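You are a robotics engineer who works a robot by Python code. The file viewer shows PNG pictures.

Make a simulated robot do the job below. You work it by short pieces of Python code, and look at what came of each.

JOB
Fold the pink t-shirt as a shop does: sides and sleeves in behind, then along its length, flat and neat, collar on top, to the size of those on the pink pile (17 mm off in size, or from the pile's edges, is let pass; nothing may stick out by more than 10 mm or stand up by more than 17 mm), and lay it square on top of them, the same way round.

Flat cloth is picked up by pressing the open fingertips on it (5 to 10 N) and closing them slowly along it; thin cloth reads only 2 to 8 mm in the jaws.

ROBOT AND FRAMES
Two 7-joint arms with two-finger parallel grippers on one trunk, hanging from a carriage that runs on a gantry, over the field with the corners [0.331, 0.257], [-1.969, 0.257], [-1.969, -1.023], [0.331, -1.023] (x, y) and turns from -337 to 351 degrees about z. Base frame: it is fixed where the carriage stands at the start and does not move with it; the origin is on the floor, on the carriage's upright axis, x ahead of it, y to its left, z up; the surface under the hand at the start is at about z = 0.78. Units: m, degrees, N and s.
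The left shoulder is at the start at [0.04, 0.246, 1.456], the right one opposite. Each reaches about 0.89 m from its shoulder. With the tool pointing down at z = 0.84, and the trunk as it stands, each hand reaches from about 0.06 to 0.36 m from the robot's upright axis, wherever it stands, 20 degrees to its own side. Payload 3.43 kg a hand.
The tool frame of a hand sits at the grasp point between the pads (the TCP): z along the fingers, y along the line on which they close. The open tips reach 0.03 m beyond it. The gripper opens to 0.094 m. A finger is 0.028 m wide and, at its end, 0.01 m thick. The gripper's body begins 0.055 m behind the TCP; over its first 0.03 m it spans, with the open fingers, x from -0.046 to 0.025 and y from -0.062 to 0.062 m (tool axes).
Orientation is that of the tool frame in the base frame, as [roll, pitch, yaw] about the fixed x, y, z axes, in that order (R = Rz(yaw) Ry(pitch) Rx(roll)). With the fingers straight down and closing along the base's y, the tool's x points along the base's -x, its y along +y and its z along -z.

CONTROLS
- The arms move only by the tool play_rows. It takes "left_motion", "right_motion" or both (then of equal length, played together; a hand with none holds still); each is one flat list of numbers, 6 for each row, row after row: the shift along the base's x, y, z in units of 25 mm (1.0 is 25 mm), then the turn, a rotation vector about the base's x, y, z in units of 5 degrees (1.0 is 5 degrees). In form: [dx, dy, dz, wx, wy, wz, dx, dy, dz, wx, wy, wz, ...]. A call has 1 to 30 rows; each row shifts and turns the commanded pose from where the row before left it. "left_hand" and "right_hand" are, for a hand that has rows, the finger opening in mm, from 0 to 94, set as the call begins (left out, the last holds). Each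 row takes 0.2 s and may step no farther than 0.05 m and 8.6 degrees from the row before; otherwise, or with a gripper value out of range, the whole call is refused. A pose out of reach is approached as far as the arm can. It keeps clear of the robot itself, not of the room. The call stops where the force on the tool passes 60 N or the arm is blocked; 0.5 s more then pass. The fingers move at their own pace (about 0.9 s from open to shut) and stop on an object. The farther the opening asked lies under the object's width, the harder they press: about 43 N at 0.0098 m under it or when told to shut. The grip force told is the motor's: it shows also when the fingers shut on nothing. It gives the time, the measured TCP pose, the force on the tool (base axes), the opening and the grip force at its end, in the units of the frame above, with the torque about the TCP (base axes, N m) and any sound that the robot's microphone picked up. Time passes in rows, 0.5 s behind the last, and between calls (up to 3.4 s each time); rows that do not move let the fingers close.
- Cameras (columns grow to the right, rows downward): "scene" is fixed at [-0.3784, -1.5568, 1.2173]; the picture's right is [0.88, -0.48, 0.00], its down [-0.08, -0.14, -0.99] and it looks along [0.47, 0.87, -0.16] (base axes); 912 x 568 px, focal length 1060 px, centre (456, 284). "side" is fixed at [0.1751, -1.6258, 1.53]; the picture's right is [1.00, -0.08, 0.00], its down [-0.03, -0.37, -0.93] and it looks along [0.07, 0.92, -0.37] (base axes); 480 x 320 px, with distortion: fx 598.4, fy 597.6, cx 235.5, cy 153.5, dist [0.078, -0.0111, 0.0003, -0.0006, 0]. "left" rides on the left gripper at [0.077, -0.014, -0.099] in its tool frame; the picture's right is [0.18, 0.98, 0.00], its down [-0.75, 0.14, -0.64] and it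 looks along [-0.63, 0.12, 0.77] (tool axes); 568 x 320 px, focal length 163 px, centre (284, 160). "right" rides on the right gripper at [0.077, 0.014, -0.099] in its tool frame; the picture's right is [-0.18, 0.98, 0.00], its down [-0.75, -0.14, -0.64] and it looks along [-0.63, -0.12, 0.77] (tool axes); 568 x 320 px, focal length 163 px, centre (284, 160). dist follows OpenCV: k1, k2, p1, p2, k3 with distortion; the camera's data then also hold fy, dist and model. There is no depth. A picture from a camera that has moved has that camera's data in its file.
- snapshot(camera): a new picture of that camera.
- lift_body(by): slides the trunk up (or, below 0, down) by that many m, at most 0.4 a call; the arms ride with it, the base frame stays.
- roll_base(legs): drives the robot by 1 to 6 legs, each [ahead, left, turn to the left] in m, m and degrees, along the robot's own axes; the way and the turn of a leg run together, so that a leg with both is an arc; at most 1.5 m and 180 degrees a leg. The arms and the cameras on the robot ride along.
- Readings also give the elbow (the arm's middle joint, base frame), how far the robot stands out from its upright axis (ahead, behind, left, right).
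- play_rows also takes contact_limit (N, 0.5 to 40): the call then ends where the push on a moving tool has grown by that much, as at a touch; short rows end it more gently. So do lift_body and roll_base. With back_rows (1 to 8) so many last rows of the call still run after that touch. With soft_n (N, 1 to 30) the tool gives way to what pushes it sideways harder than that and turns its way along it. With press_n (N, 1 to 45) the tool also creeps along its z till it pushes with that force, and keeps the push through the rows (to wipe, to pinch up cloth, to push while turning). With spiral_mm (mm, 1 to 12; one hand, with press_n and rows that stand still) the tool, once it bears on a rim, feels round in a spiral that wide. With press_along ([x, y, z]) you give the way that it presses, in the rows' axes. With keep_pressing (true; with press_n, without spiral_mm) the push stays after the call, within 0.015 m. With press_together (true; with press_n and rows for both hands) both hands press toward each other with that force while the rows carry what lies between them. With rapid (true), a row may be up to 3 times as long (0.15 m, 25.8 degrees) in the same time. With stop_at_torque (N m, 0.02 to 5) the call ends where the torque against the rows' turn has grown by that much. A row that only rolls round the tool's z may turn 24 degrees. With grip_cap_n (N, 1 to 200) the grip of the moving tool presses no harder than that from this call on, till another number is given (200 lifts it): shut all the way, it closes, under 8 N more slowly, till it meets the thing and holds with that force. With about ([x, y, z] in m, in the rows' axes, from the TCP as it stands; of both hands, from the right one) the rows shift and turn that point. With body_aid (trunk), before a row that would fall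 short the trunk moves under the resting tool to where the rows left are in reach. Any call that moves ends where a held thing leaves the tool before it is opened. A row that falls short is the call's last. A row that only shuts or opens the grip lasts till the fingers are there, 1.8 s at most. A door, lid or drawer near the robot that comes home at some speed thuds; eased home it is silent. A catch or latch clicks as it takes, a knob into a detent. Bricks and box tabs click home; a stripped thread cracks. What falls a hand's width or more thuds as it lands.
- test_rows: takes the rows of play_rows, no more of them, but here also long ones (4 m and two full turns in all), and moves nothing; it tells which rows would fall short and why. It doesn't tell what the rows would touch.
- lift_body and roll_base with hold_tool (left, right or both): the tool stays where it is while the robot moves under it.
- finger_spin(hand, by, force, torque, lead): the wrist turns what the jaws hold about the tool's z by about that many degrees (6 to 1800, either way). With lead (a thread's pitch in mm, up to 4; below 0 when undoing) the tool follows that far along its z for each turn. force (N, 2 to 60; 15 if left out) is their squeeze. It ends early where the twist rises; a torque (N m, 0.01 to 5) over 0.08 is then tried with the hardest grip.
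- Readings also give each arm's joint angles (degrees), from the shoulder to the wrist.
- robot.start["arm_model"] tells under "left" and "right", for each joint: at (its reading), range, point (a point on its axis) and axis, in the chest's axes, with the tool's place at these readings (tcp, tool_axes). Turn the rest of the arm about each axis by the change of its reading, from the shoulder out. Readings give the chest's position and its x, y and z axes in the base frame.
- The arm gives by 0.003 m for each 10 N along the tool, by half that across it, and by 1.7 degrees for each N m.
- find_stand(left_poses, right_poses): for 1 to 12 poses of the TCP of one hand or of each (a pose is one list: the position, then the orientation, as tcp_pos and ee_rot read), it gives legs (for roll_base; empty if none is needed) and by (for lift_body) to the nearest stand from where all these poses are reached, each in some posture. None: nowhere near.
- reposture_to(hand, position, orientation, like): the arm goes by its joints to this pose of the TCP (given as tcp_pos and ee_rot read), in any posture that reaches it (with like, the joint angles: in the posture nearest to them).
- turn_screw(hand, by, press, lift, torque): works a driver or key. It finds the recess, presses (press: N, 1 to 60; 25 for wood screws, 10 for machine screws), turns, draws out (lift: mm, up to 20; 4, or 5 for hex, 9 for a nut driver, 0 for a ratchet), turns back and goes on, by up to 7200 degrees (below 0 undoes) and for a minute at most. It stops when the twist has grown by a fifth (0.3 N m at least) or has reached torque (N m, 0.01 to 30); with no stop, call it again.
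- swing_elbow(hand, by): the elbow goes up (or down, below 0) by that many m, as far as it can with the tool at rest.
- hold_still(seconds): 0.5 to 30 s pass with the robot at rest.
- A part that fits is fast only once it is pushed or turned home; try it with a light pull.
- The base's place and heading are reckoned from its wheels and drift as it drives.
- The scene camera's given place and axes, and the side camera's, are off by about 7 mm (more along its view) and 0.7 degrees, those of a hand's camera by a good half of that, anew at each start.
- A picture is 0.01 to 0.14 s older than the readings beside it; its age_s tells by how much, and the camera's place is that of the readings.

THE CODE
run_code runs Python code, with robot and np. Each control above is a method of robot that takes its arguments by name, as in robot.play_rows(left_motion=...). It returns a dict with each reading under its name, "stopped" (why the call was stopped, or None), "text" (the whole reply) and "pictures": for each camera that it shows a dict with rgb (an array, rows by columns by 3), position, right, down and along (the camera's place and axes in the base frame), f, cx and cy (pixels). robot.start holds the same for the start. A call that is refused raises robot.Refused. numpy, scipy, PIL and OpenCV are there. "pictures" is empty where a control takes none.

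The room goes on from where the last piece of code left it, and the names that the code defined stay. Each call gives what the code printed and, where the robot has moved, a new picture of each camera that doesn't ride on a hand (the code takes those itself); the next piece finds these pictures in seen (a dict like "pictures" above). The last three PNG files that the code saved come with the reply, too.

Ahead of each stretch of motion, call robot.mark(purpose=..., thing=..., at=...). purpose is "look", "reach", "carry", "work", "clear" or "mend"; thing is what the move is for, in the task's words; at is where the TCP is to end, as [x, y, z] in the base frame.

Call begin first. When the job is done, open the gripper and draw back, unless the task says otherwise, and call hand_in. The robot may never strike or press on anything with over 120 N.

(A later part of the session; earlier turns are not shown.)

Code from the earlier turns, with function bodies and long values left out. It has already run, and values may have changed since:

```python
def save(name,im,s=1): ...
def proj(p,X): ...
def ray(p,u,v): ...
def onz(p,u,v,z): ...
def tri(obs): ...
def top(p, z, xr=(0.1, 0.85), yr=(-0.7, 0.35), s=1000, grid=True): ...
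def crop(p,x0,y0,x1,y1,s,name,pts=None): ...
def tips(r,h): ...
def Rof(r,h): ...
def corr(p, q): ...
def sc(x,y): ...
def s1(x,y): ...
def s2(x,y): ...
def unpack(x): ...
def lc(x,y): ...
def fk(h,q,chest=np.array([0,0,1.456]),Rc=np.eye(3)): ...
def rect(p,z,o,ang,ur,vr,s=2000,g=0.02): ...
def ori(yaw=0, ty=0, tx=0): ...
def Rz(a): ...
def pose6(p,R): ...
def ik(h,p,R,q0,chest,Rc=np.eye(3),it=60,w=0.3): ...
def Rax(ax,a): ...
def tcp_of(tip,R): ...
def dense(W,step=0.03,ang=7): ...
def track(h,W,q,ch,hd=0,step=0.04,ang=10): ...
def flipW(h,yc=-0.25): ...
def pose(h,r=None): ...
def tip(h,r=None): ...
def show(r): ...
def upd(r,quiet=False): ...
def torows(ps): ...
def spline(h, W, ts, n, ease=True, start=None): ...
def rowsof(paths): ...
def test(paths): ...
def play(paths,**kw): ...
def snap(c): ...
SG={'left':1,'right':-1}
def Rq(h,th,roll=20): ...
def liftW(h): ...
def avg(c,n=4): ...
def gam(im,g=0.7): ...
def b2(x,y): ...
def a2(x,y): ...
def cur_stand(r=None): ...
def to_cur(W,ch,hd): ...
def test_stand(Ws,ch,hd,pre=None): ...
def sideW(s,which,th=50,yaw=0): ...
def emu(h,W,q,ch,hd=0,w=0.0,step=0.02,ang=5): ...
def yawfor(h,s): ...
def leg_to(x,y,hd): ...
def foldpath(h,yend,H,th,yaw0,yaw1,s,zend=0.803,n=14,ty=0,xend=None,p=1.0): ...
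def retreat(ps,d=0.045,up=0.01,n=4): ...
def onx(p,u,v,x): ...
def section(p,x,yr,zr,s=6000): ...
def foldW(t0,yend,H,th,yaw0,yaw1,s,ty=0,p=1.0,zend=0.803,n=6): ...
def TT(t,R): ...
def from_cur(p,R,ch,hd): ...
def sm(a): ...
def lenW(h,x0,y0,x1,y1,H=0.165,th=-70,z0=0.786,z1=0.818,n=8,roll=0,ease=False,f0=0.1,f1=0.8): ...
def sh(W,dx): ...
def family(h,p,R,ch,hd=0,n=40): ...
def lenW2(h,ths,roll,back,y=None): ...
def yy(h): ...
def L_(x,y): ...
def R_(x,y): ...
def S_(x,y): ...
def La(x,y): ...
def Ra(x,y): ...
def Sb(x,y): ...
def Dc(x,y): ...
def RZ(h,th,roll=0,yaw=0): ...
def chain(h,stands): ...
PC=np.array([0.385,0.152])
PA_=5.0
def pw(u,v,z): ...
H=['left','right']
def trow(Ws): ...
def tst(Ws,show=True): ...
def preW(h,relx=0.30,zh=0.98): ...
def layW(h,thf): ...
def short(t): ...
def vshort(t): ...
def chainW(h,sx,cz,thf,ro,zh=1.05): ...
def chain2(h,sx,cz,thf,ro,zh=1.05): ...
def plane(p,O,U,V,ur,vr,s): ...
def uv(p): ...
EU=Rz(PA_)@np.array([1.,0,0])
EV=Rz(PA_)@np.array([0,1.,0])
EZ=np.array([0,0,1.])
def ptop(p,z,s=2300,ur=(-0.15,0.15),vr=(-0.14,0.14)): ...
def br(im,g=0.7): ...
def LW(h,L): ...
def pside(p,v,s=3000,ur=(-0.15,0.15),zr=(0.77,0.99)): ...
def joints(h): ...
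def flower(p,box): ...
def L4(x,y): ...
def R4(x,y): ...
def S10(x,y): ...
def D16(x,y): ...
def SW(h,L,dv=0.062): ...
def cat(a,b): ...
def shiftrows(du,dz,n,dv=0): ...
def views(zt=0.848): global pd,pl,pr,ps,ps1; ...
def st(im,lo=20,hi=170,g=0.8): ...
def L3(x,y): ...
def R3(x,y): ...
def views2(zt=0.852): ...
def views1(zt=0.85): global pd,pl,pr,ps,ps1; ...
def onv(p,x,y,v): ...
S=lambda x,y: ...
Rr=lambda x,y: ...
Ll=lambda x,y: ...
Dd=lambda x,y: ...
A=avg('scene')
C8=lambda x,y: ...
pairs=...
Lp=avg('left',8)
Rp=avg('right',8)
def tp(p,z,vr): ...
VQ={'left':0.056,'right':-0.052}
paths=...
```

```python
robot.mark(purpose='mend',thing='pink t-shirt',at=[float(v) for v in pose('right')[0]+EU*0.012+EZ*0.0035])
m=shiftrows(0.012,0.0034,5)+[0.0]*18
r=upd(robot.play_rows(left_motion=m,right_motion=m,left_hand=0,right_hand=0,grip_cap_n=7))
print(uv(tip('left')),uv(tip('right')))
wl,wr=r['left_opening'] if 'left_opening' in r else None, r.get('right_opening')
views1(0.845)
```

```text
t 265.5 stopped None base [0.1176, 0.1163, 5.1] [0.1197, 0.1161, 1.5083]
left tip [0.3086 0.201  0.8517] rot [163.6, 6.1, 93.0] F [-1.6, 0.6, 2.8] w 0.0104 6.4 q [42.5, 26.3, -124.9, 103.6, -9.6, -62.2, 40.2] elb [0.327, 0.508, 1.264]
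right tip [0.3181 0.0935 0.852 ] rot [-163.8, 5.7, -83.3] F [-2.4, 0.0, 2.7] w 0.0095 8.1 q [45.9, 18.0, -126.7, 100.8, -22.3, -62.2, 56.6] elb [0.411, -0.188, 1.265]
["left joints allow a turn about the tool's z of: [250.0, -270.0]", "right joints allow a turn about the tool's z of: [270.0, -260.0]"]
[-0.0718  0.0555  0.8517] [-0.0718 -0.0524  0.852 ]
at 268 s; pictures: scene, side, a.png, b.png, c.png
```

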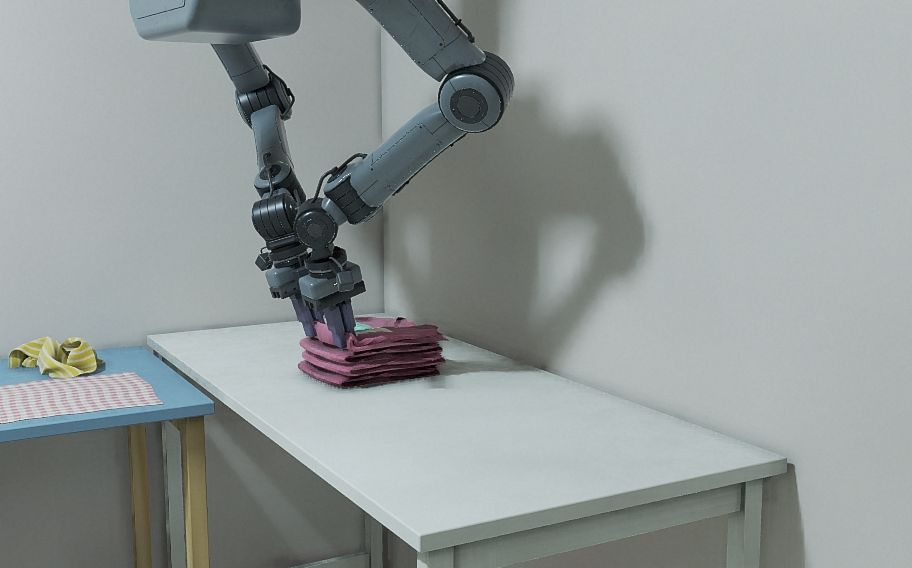

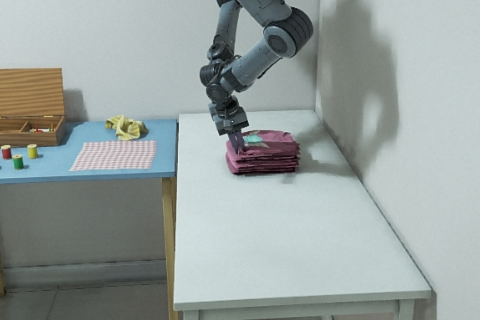

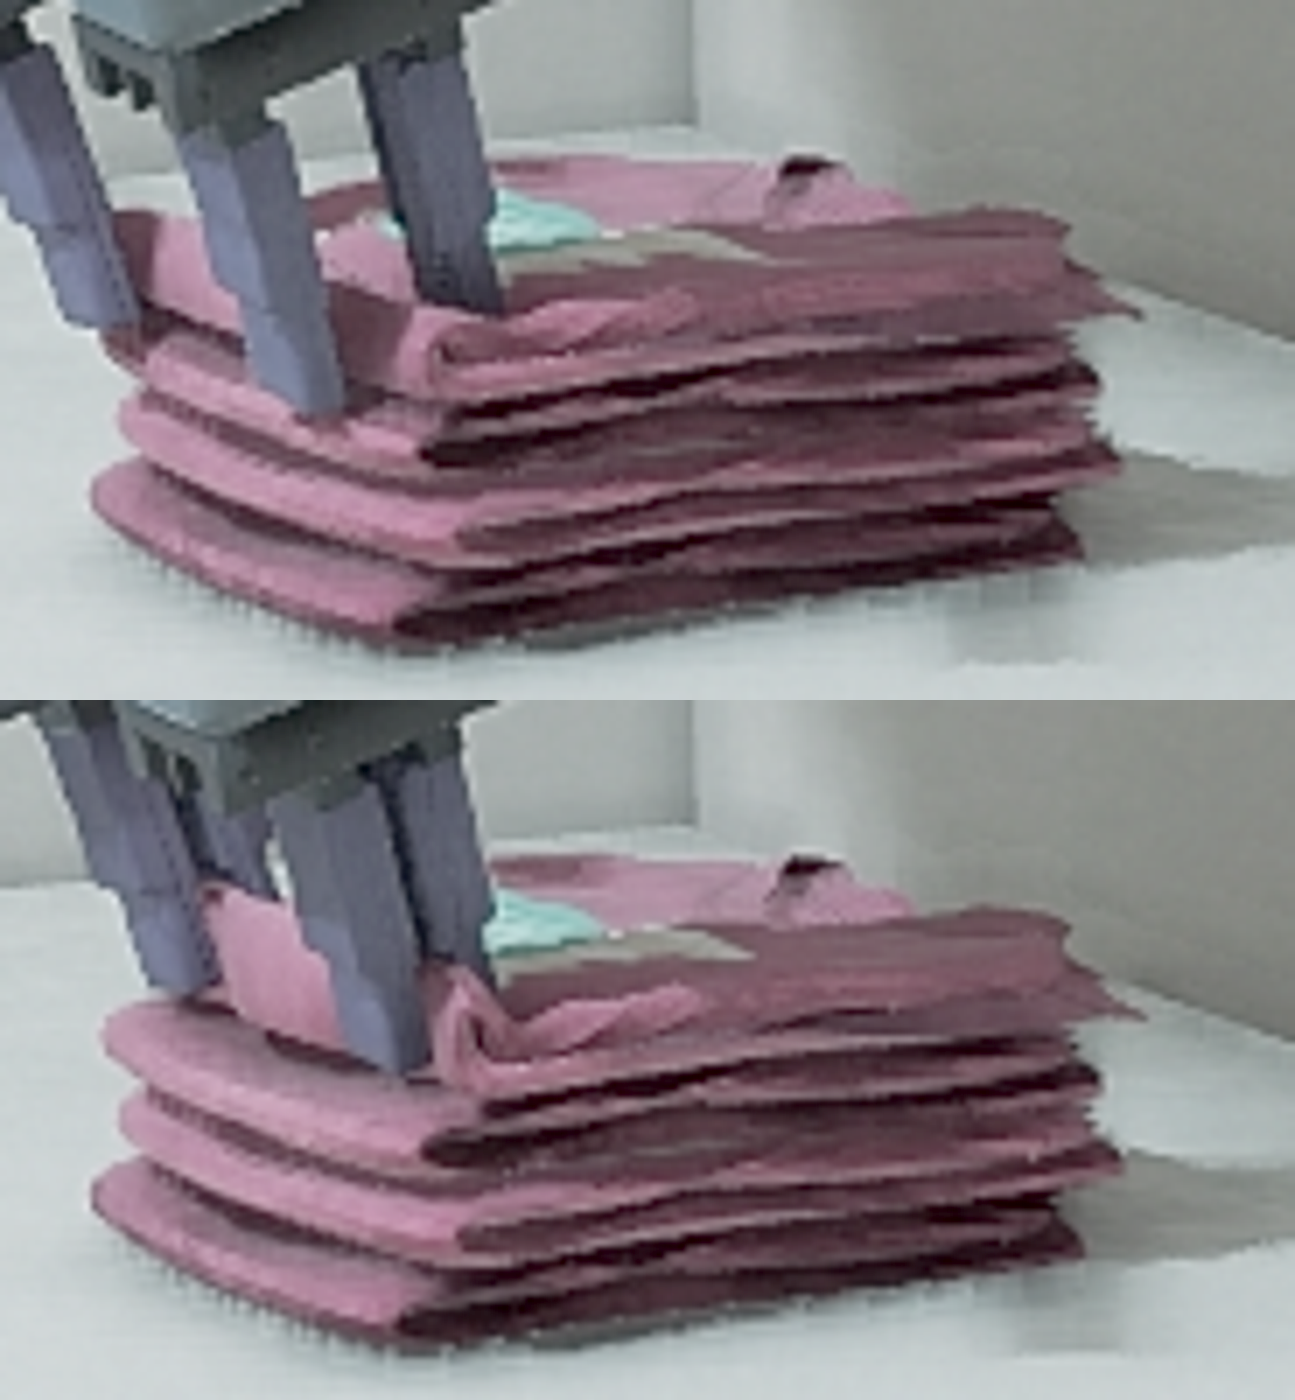

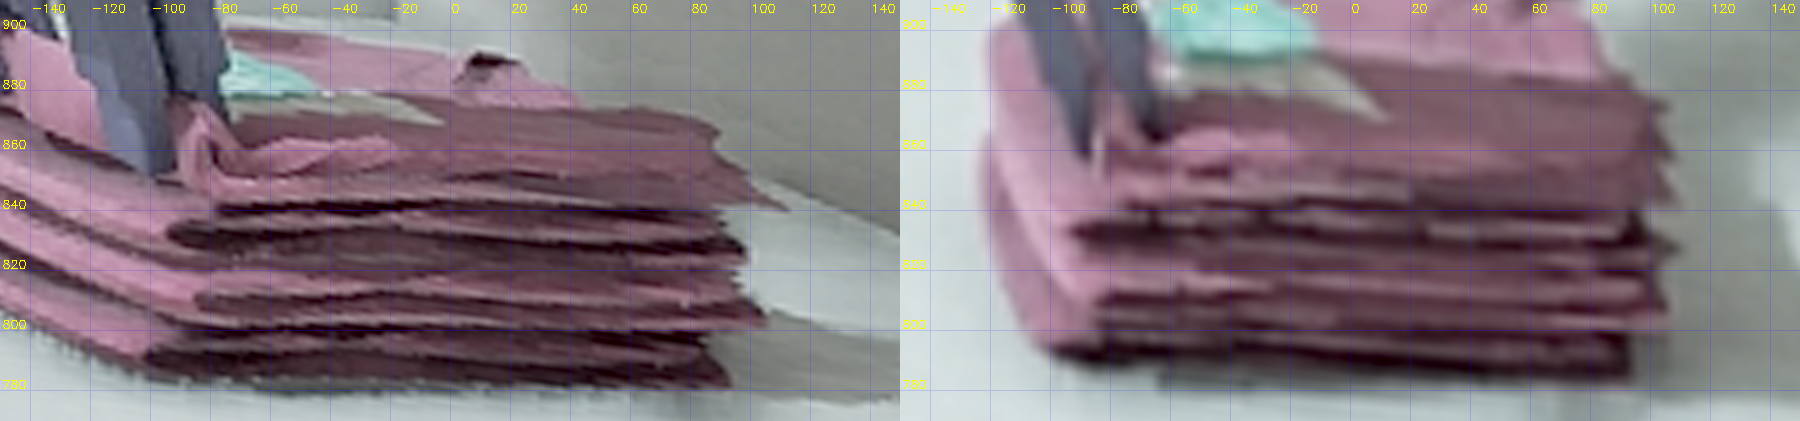

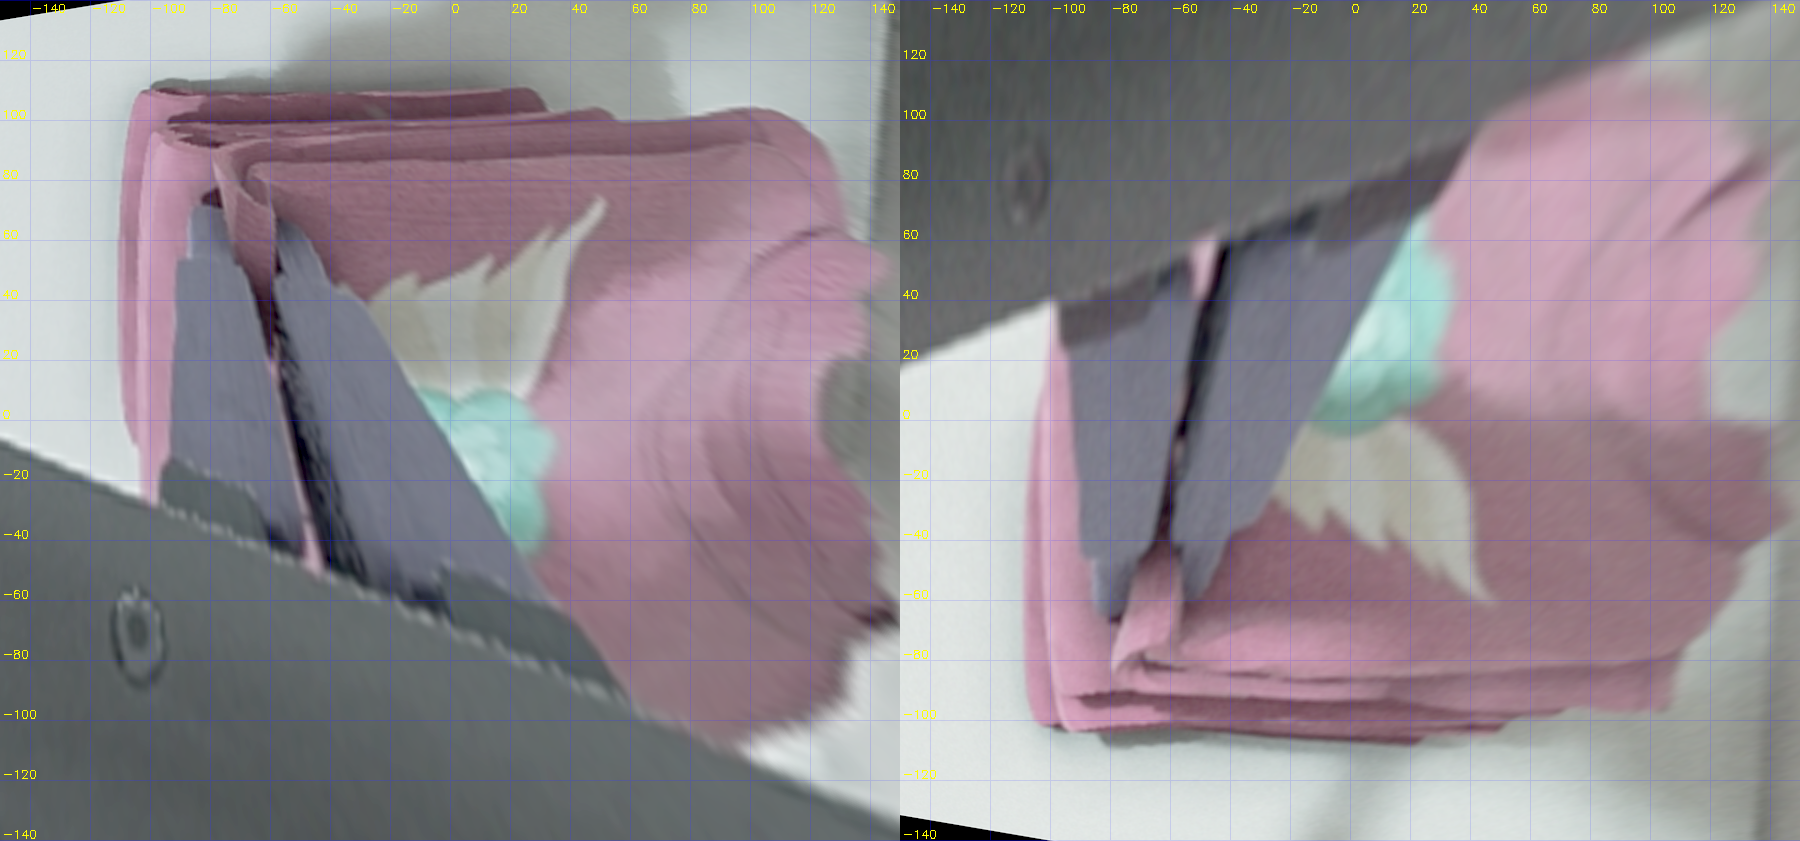

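```python
m=[0.0]*6+shiftrows(-0.002,0.006,2)+shiftrows(-0.013,0.002,7)
robot.mark(purpose='mend',thing='pink t-shirt',at=[float(v) for v in pose('right')[0]-EU*0.015+EZ*0.008])
r=upd(robot.play_rows(left_motion=m,right_motion=m,left_hand=0,right_hand=0,grip_cap_n=18))
print(uv(tip('left')),uv(tip('right')))
views1(0.843)
```

```text
t 271.0 stopped None base [0.1176, 0.1163, 5.1] [0.1198, 0.1161, 1.5075]
left tip [0.2938 0.2001 0.8594] rot [163.8, 5.8, 93.0] F [1.8, -1.6, -0.3] w 0.007 30.0 q [42.9, 26.0, -126.3, 106.0, -10.1, -64.5, 42.0] elb [0.329, 0.507, 1.264]
right tip [0.3034 0.0921 0.859 ] rot [-163.7, 5.8, -83.3] F [-0.3, 0.6, 1.4] w 0.0078 14.2 q [45.3, 18.3, -127.1, 103.1, -22.1, -64.8, 56.9] elb [0.408, -0.19, 1.262]
["left joints allow a turn about the tool's z of: [260.0, -270.0]", "right joints allow a turn about the tool's z of: [270.0, -270.0]"]
[-0.0866  0.0559  0.8594] [-0.0865 -0.0526  0.859 ]
at 271 s; pictures: scene, side, a.png, b.png, c.png
```

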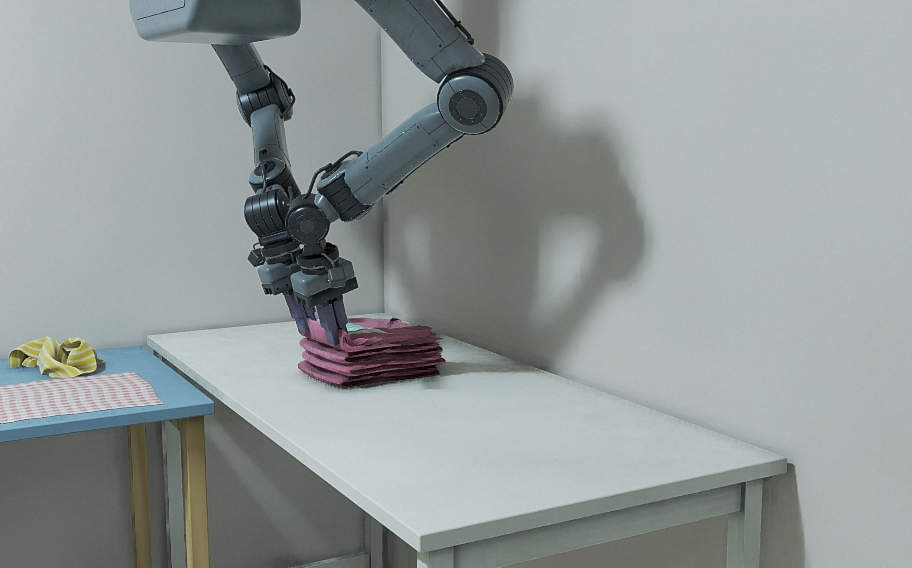

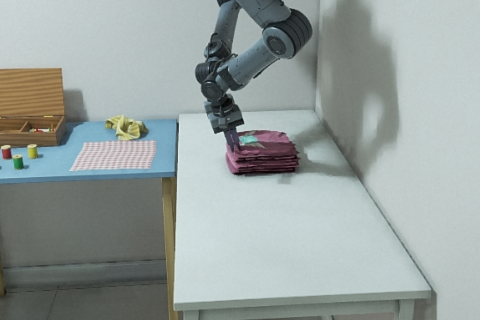

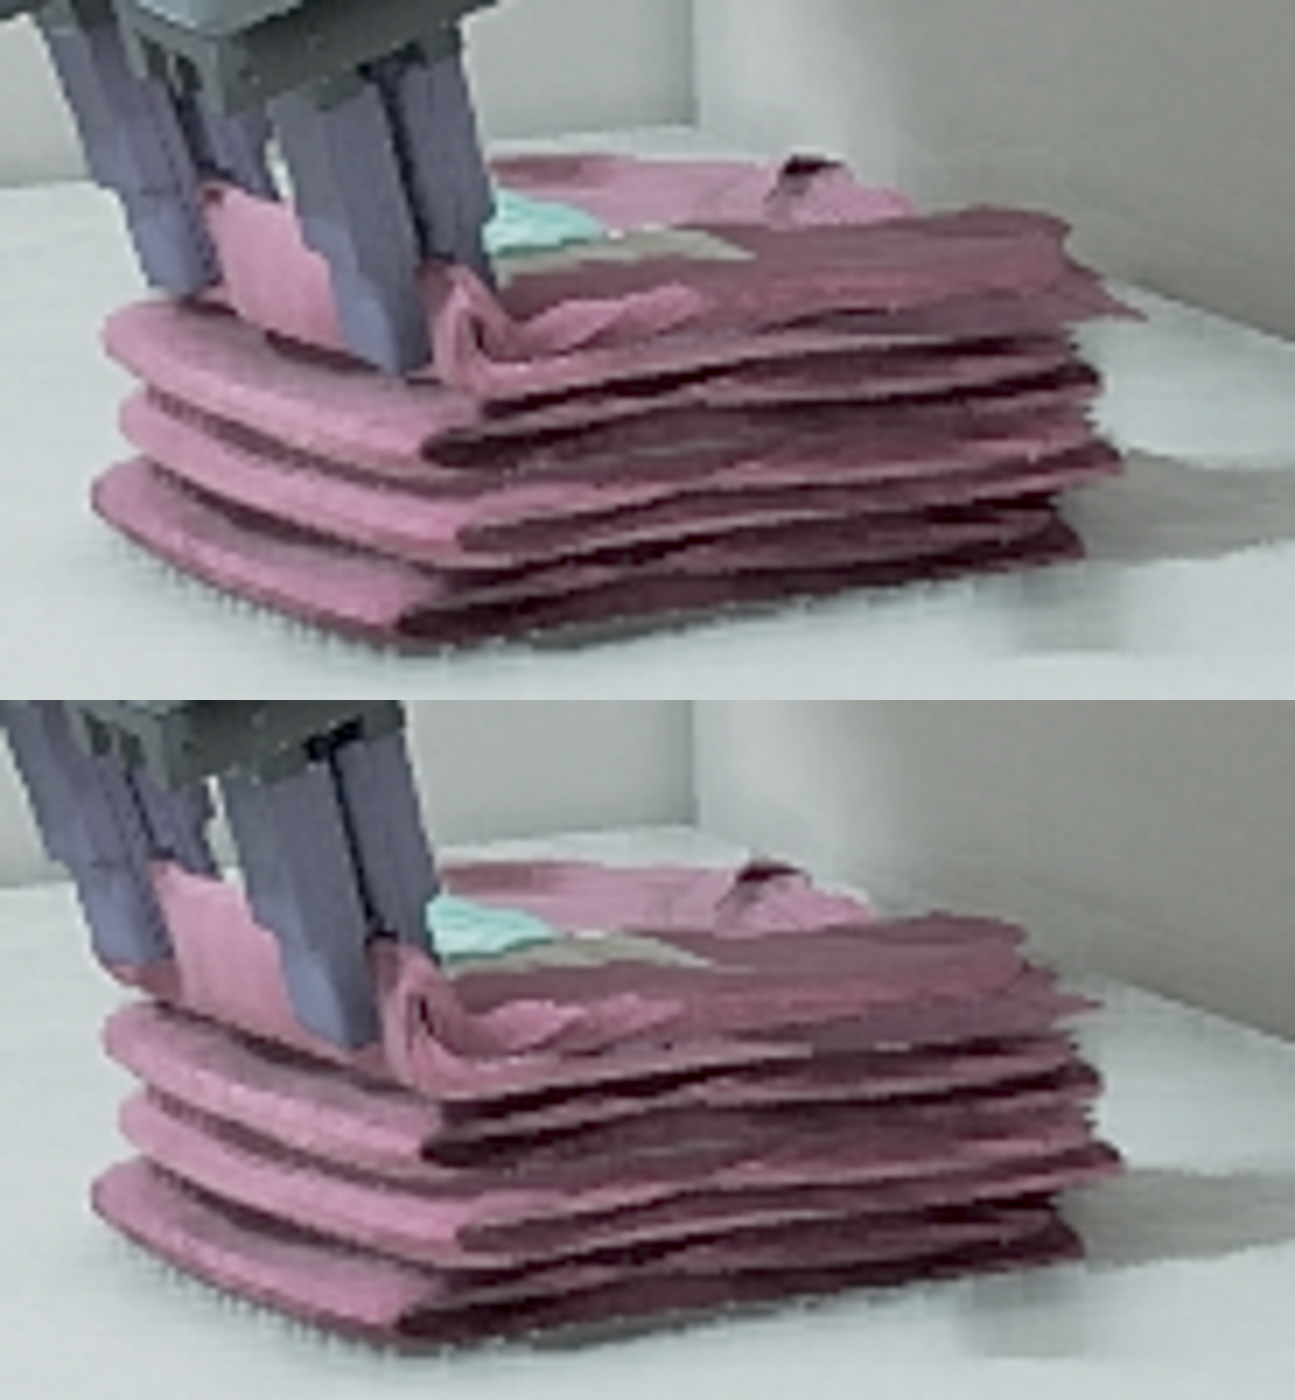

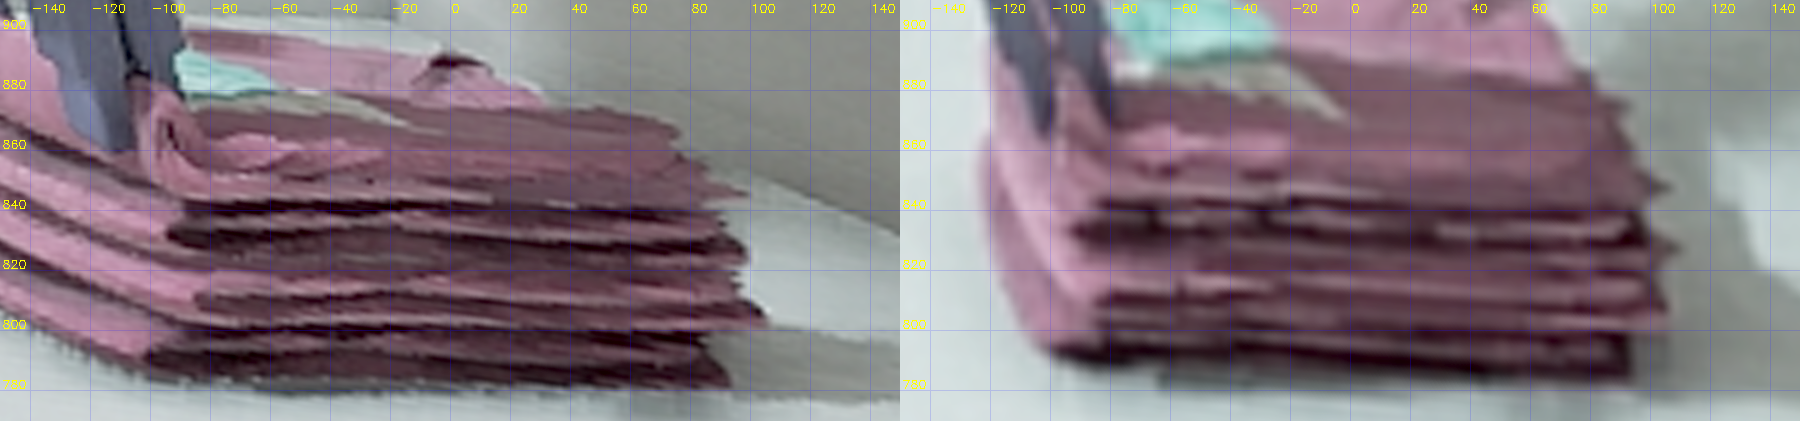

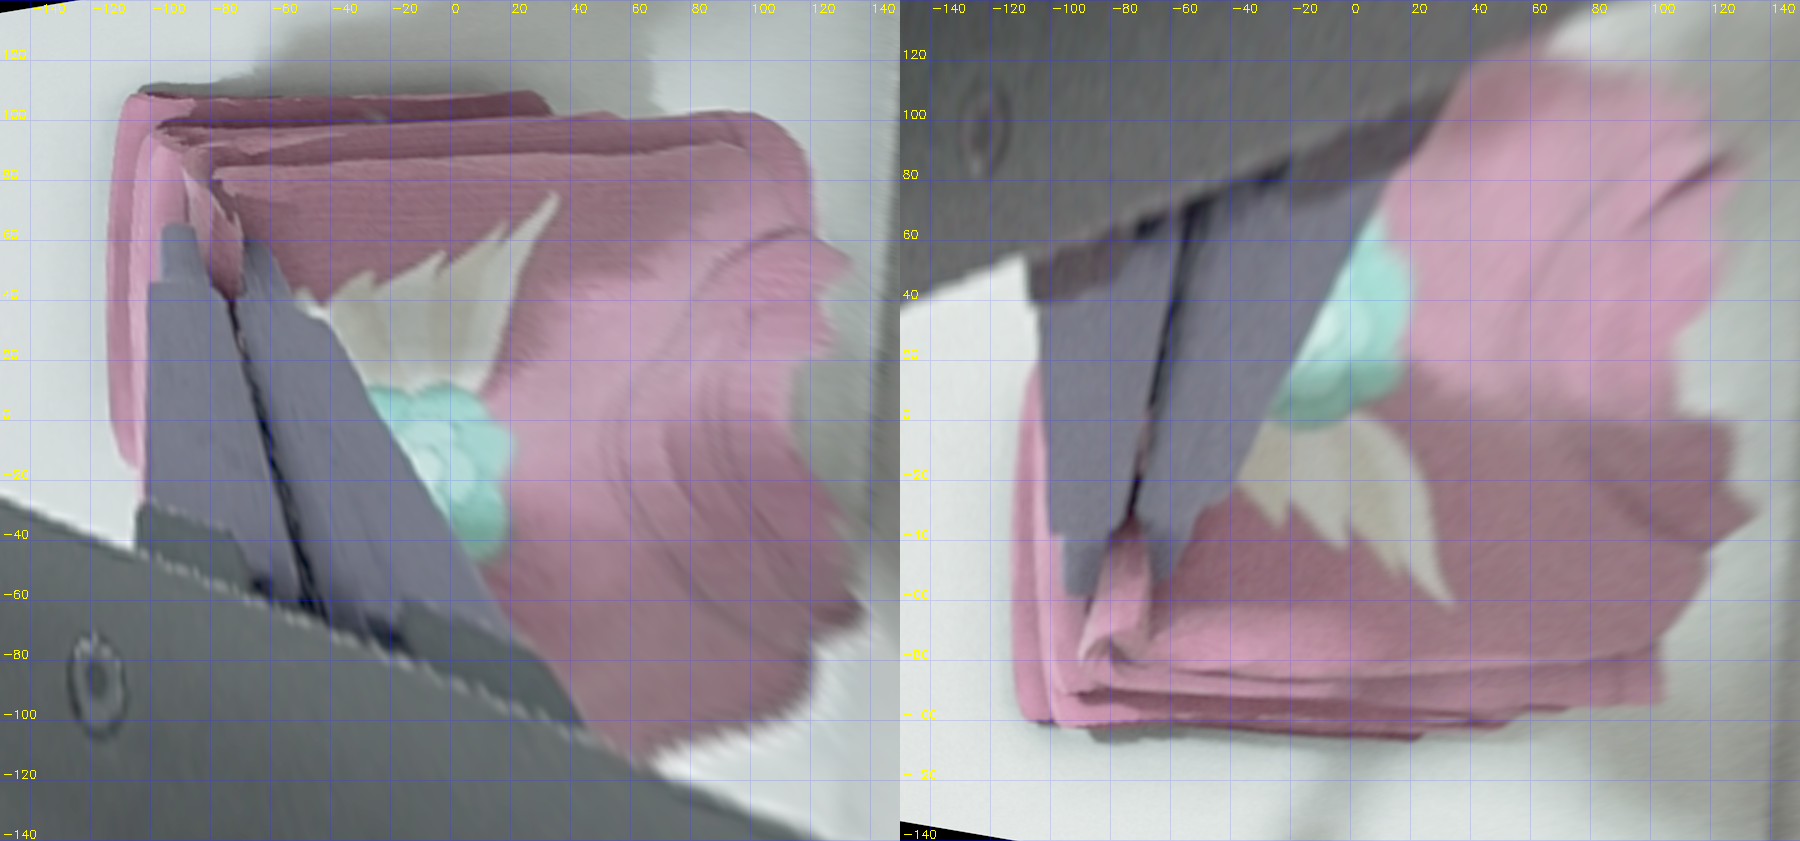

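```python
m=shiftrows(-0.004,0,3)+shiftrows(-0.001,-0.005,2)
robot.mark(purpose='mend',thing='pink t-shirt',at=[float(v) for v in pose('right')[0]-EU*0.005-EZ*0.005])
VS={'left':0.080,'right':-0.067}
r=upd(robot.play_rows(left_motion=m,right_motion=m))
paths={}
for h in H:
    t=uv(tip(h)); R0=pose(h)[1]
    a=spline(h,[(pw(t[0]-0.007,t[1],t[2]-0.001),R0)],[1],3)
    b=spline(h,[(pw(t[0]-0.010,t[1],0.880),R0),(pw(t[0]+0.015,t[1]+SG[h]*0.004,0.905),RZ(h,-10,6,PA_)),(pw(0.02,(t[1]+VS[h])/2+SG[h]*0.005,0.915),RZ(h,3,6,PA_)),(pw(0.066,VS[h],0.895),RZ(h,8,5,PA_))],[0.22,0.42,0.75,1],16,start=a[-1])
    paths[h]=cat(a,b)
if test(paths):
    robot.mark(purpose='reach',thing='pink t-shirt',at=[float(v) for v in paths['right'][-1][0]])
    r=play(paths,left_hand=34,right_hand=34,grip_cap_n=200)
    print(uv(tip('left')),uv(tip('right')))
    views1(0.846)
```

```text
t 272.3 stopped None base [0.1176, 0.1163, 5.1] [0.1198, 0.1161, 1.5076]
left tip [0.289  0.1992 0.8554] rot [163.8, 5.8, 93.0] F [0.9, -0.4, 3.1] w 0.007 30.5 q [42.7, 25.3, -127.5, 105.3, -8.7, -64.5, 41.8] elb [0.329, 0.504, 1.262]
right tip [0.2982 0.0921 0.8551] rot [-163.7, 5.8, -83.3] F [-0.9, -1.0, 3.3] w 0.008 15.4 q [45.0, 17.7, -128.2, 102.5, -20.7, -64.8, 56.7] elb [0.406, -0.186, 1.26]
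["left joints allow a turn about the tool's z of: [250.0, -270.0]", "right joints allow a turn about the tool's z of: [270.0, -270.0]"]
every row is in reach
t 277.3 stopped None base [0.1176, 0.1163, 5.1] [0.1197, 0.1161, 1.5085]
left tip [0.4435 0.2373 0.8941] rot [-172.0, 5.3, 96.1] F [-0.2, -1.3, -0.7] w 0.0338 0.1 q [42.0, 26.3, -82.1, 84.4, -68.8, -30.3, 48.5] elb [0.343, 0.505, 1.275]
right tip [0.4566 0.0911 0.8942] rot [171.8, 4.8, -85.5] F [0.3, 0.2, 0.4] w 0.034 0.1 q [47.2, 19.8, -89.8, 80.9, -67.3, -27.1, 53.7] elb [0.429, -0.19, 1.285]
["left joints allow a turn about the tool's z of: [250.0, -140.0]", "right joints allow a turn about the tool's z of: [140.0, -260.0]"]
[0.0658 0.0799 0.8941] [ 0.0661 -0.0669  0.8942]
at 277 s; pictures: scene, side, a.png, b.png, c.png
```

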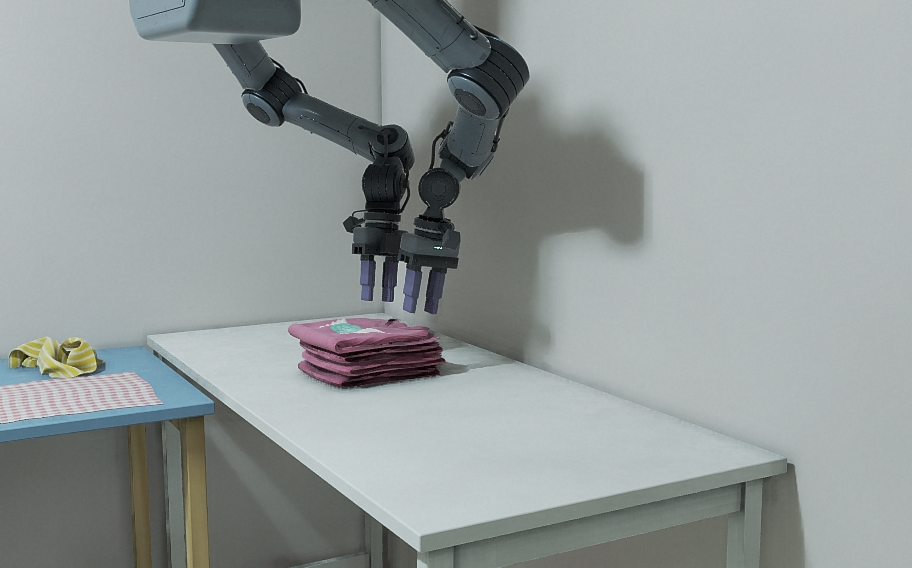

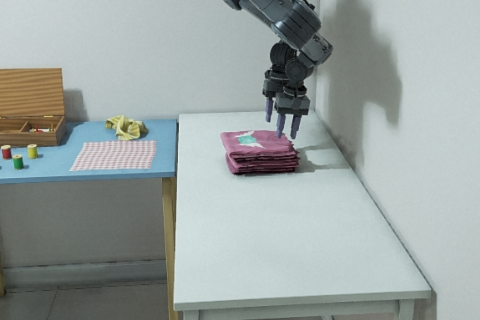

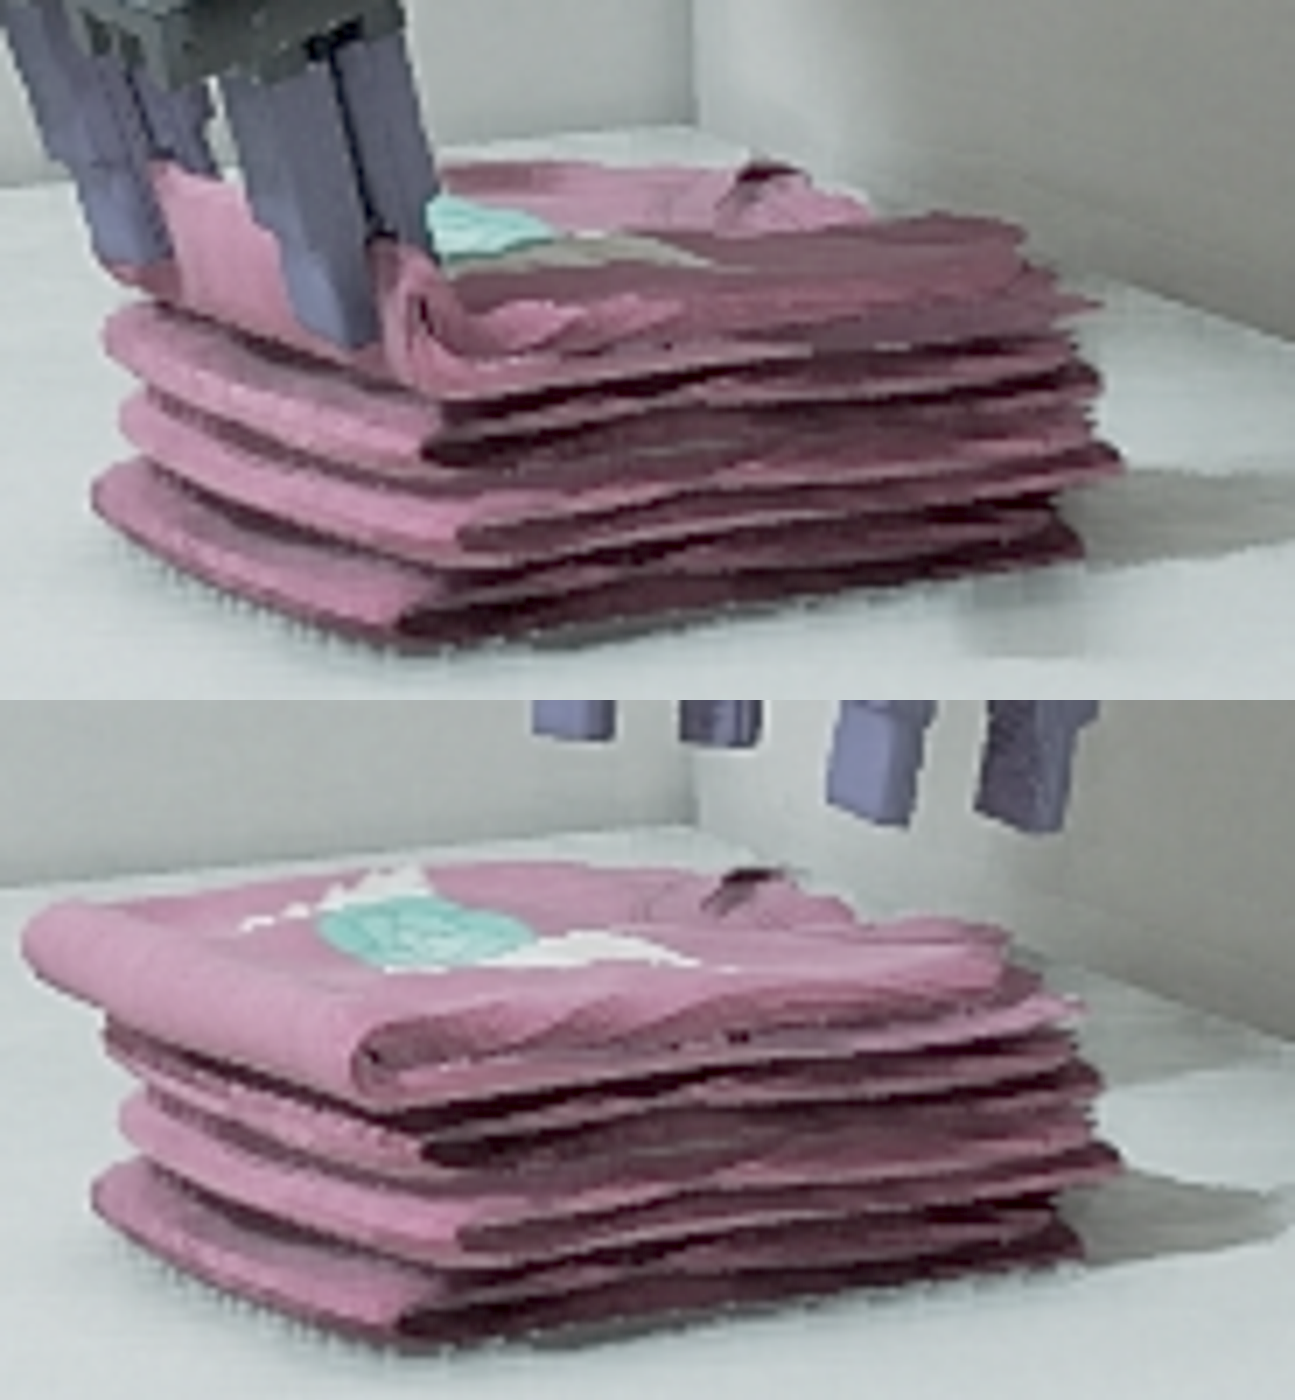

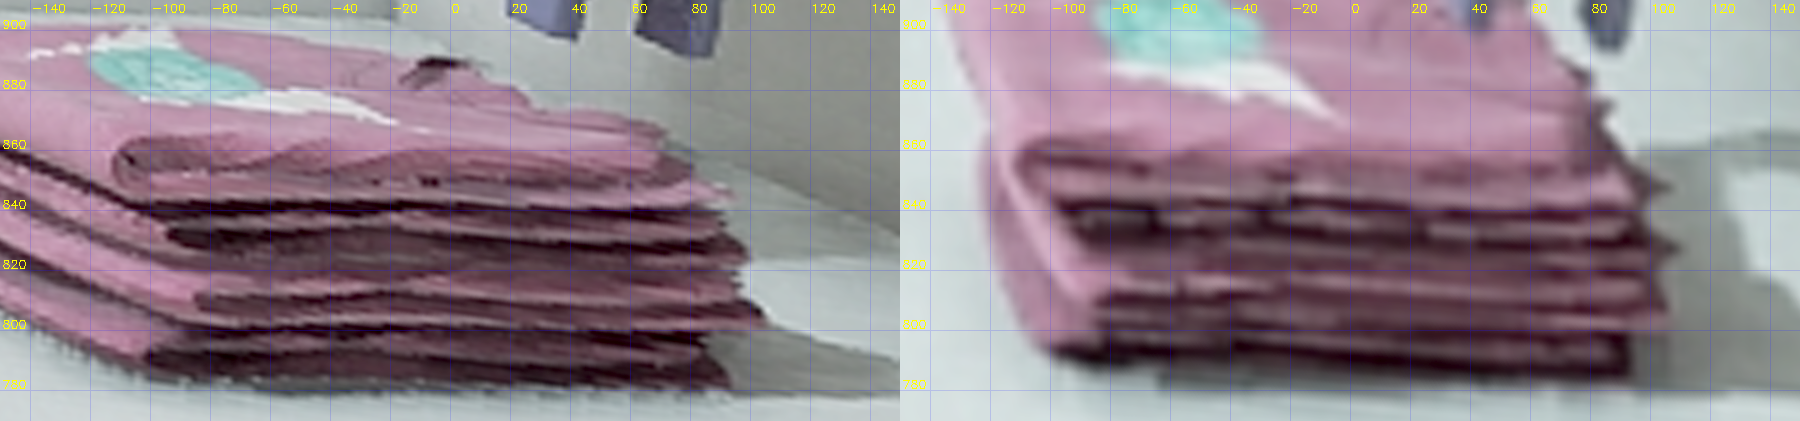

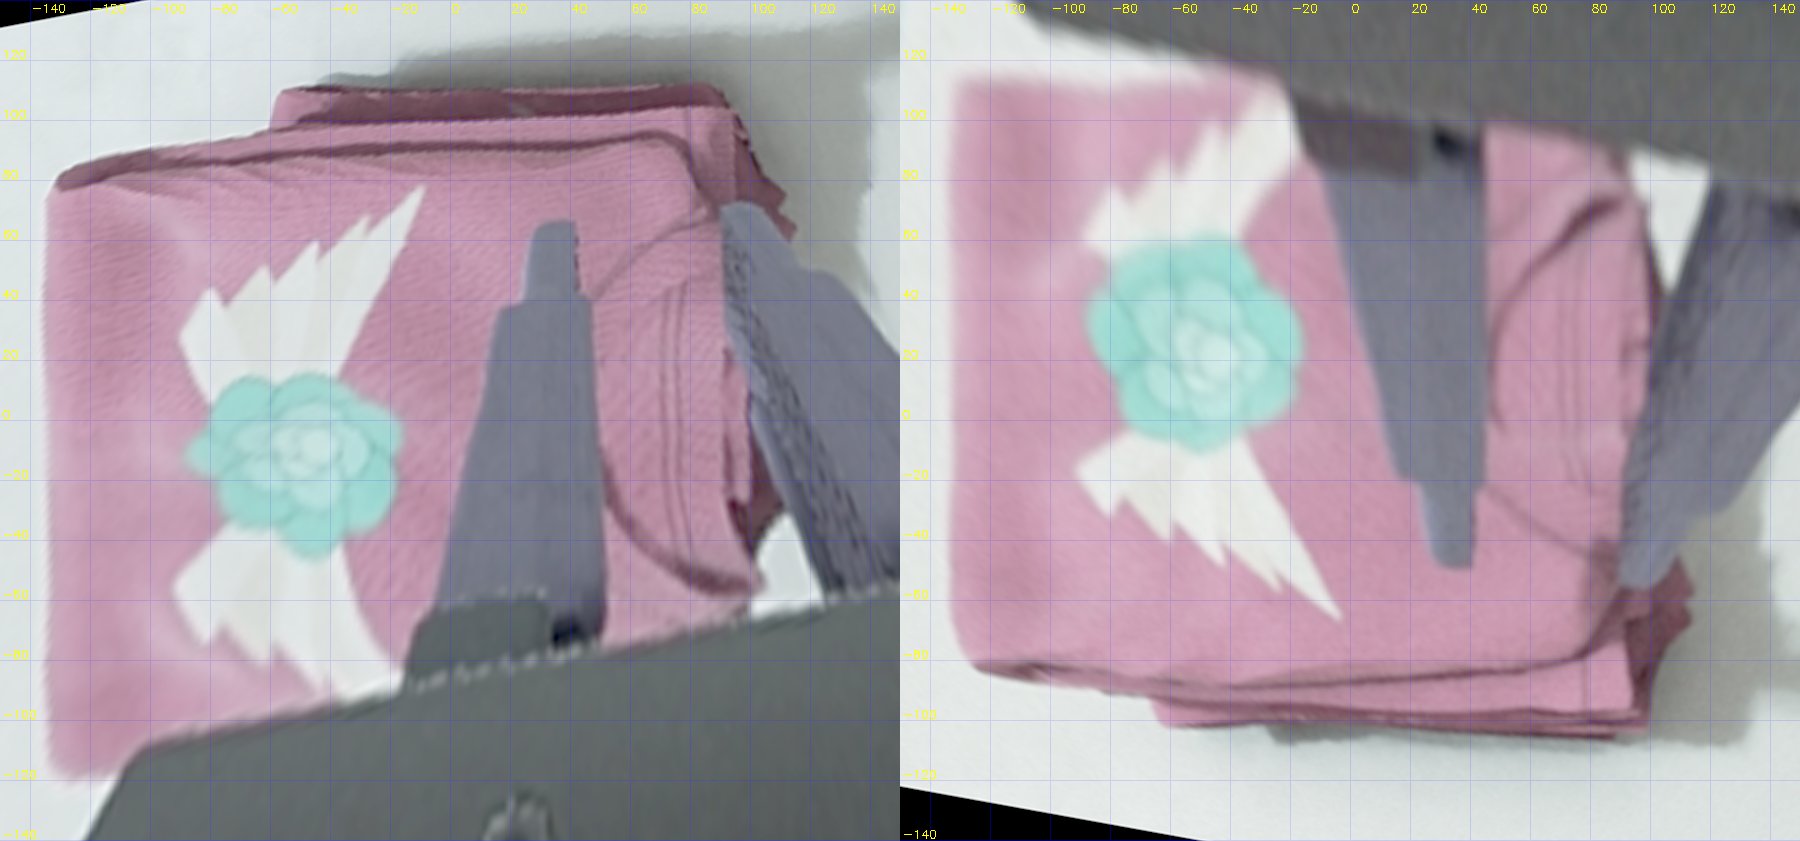

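```python
Lp=avg('left',8); Rp=avg('right',8); A=avg('scene',6)
def tq(p,z,ur,vr,s=8000): return plane(p,np.r_[PC,z],EU,EV,ur,vr,s)
save('a.png',np.hstack([st(tq(Lp,0.845,(0.03,0.13),(-0.08,0.12),6000),20,170,0.8),st(tq(Rp,0.845,(0.03,0.13),(-0.11,0.09),6000),40,200,0.8)]))
save('b.png',br(crop(A,370,310,455,360,16,None)))
print(uv(Lp['position']),uv(Rp['position']))
```

```text
[0.0639 0.1697 1.0159] [ 0.0695 -0.1575  1.018 ]
at 277 s; pictures: a.png, b.png
```

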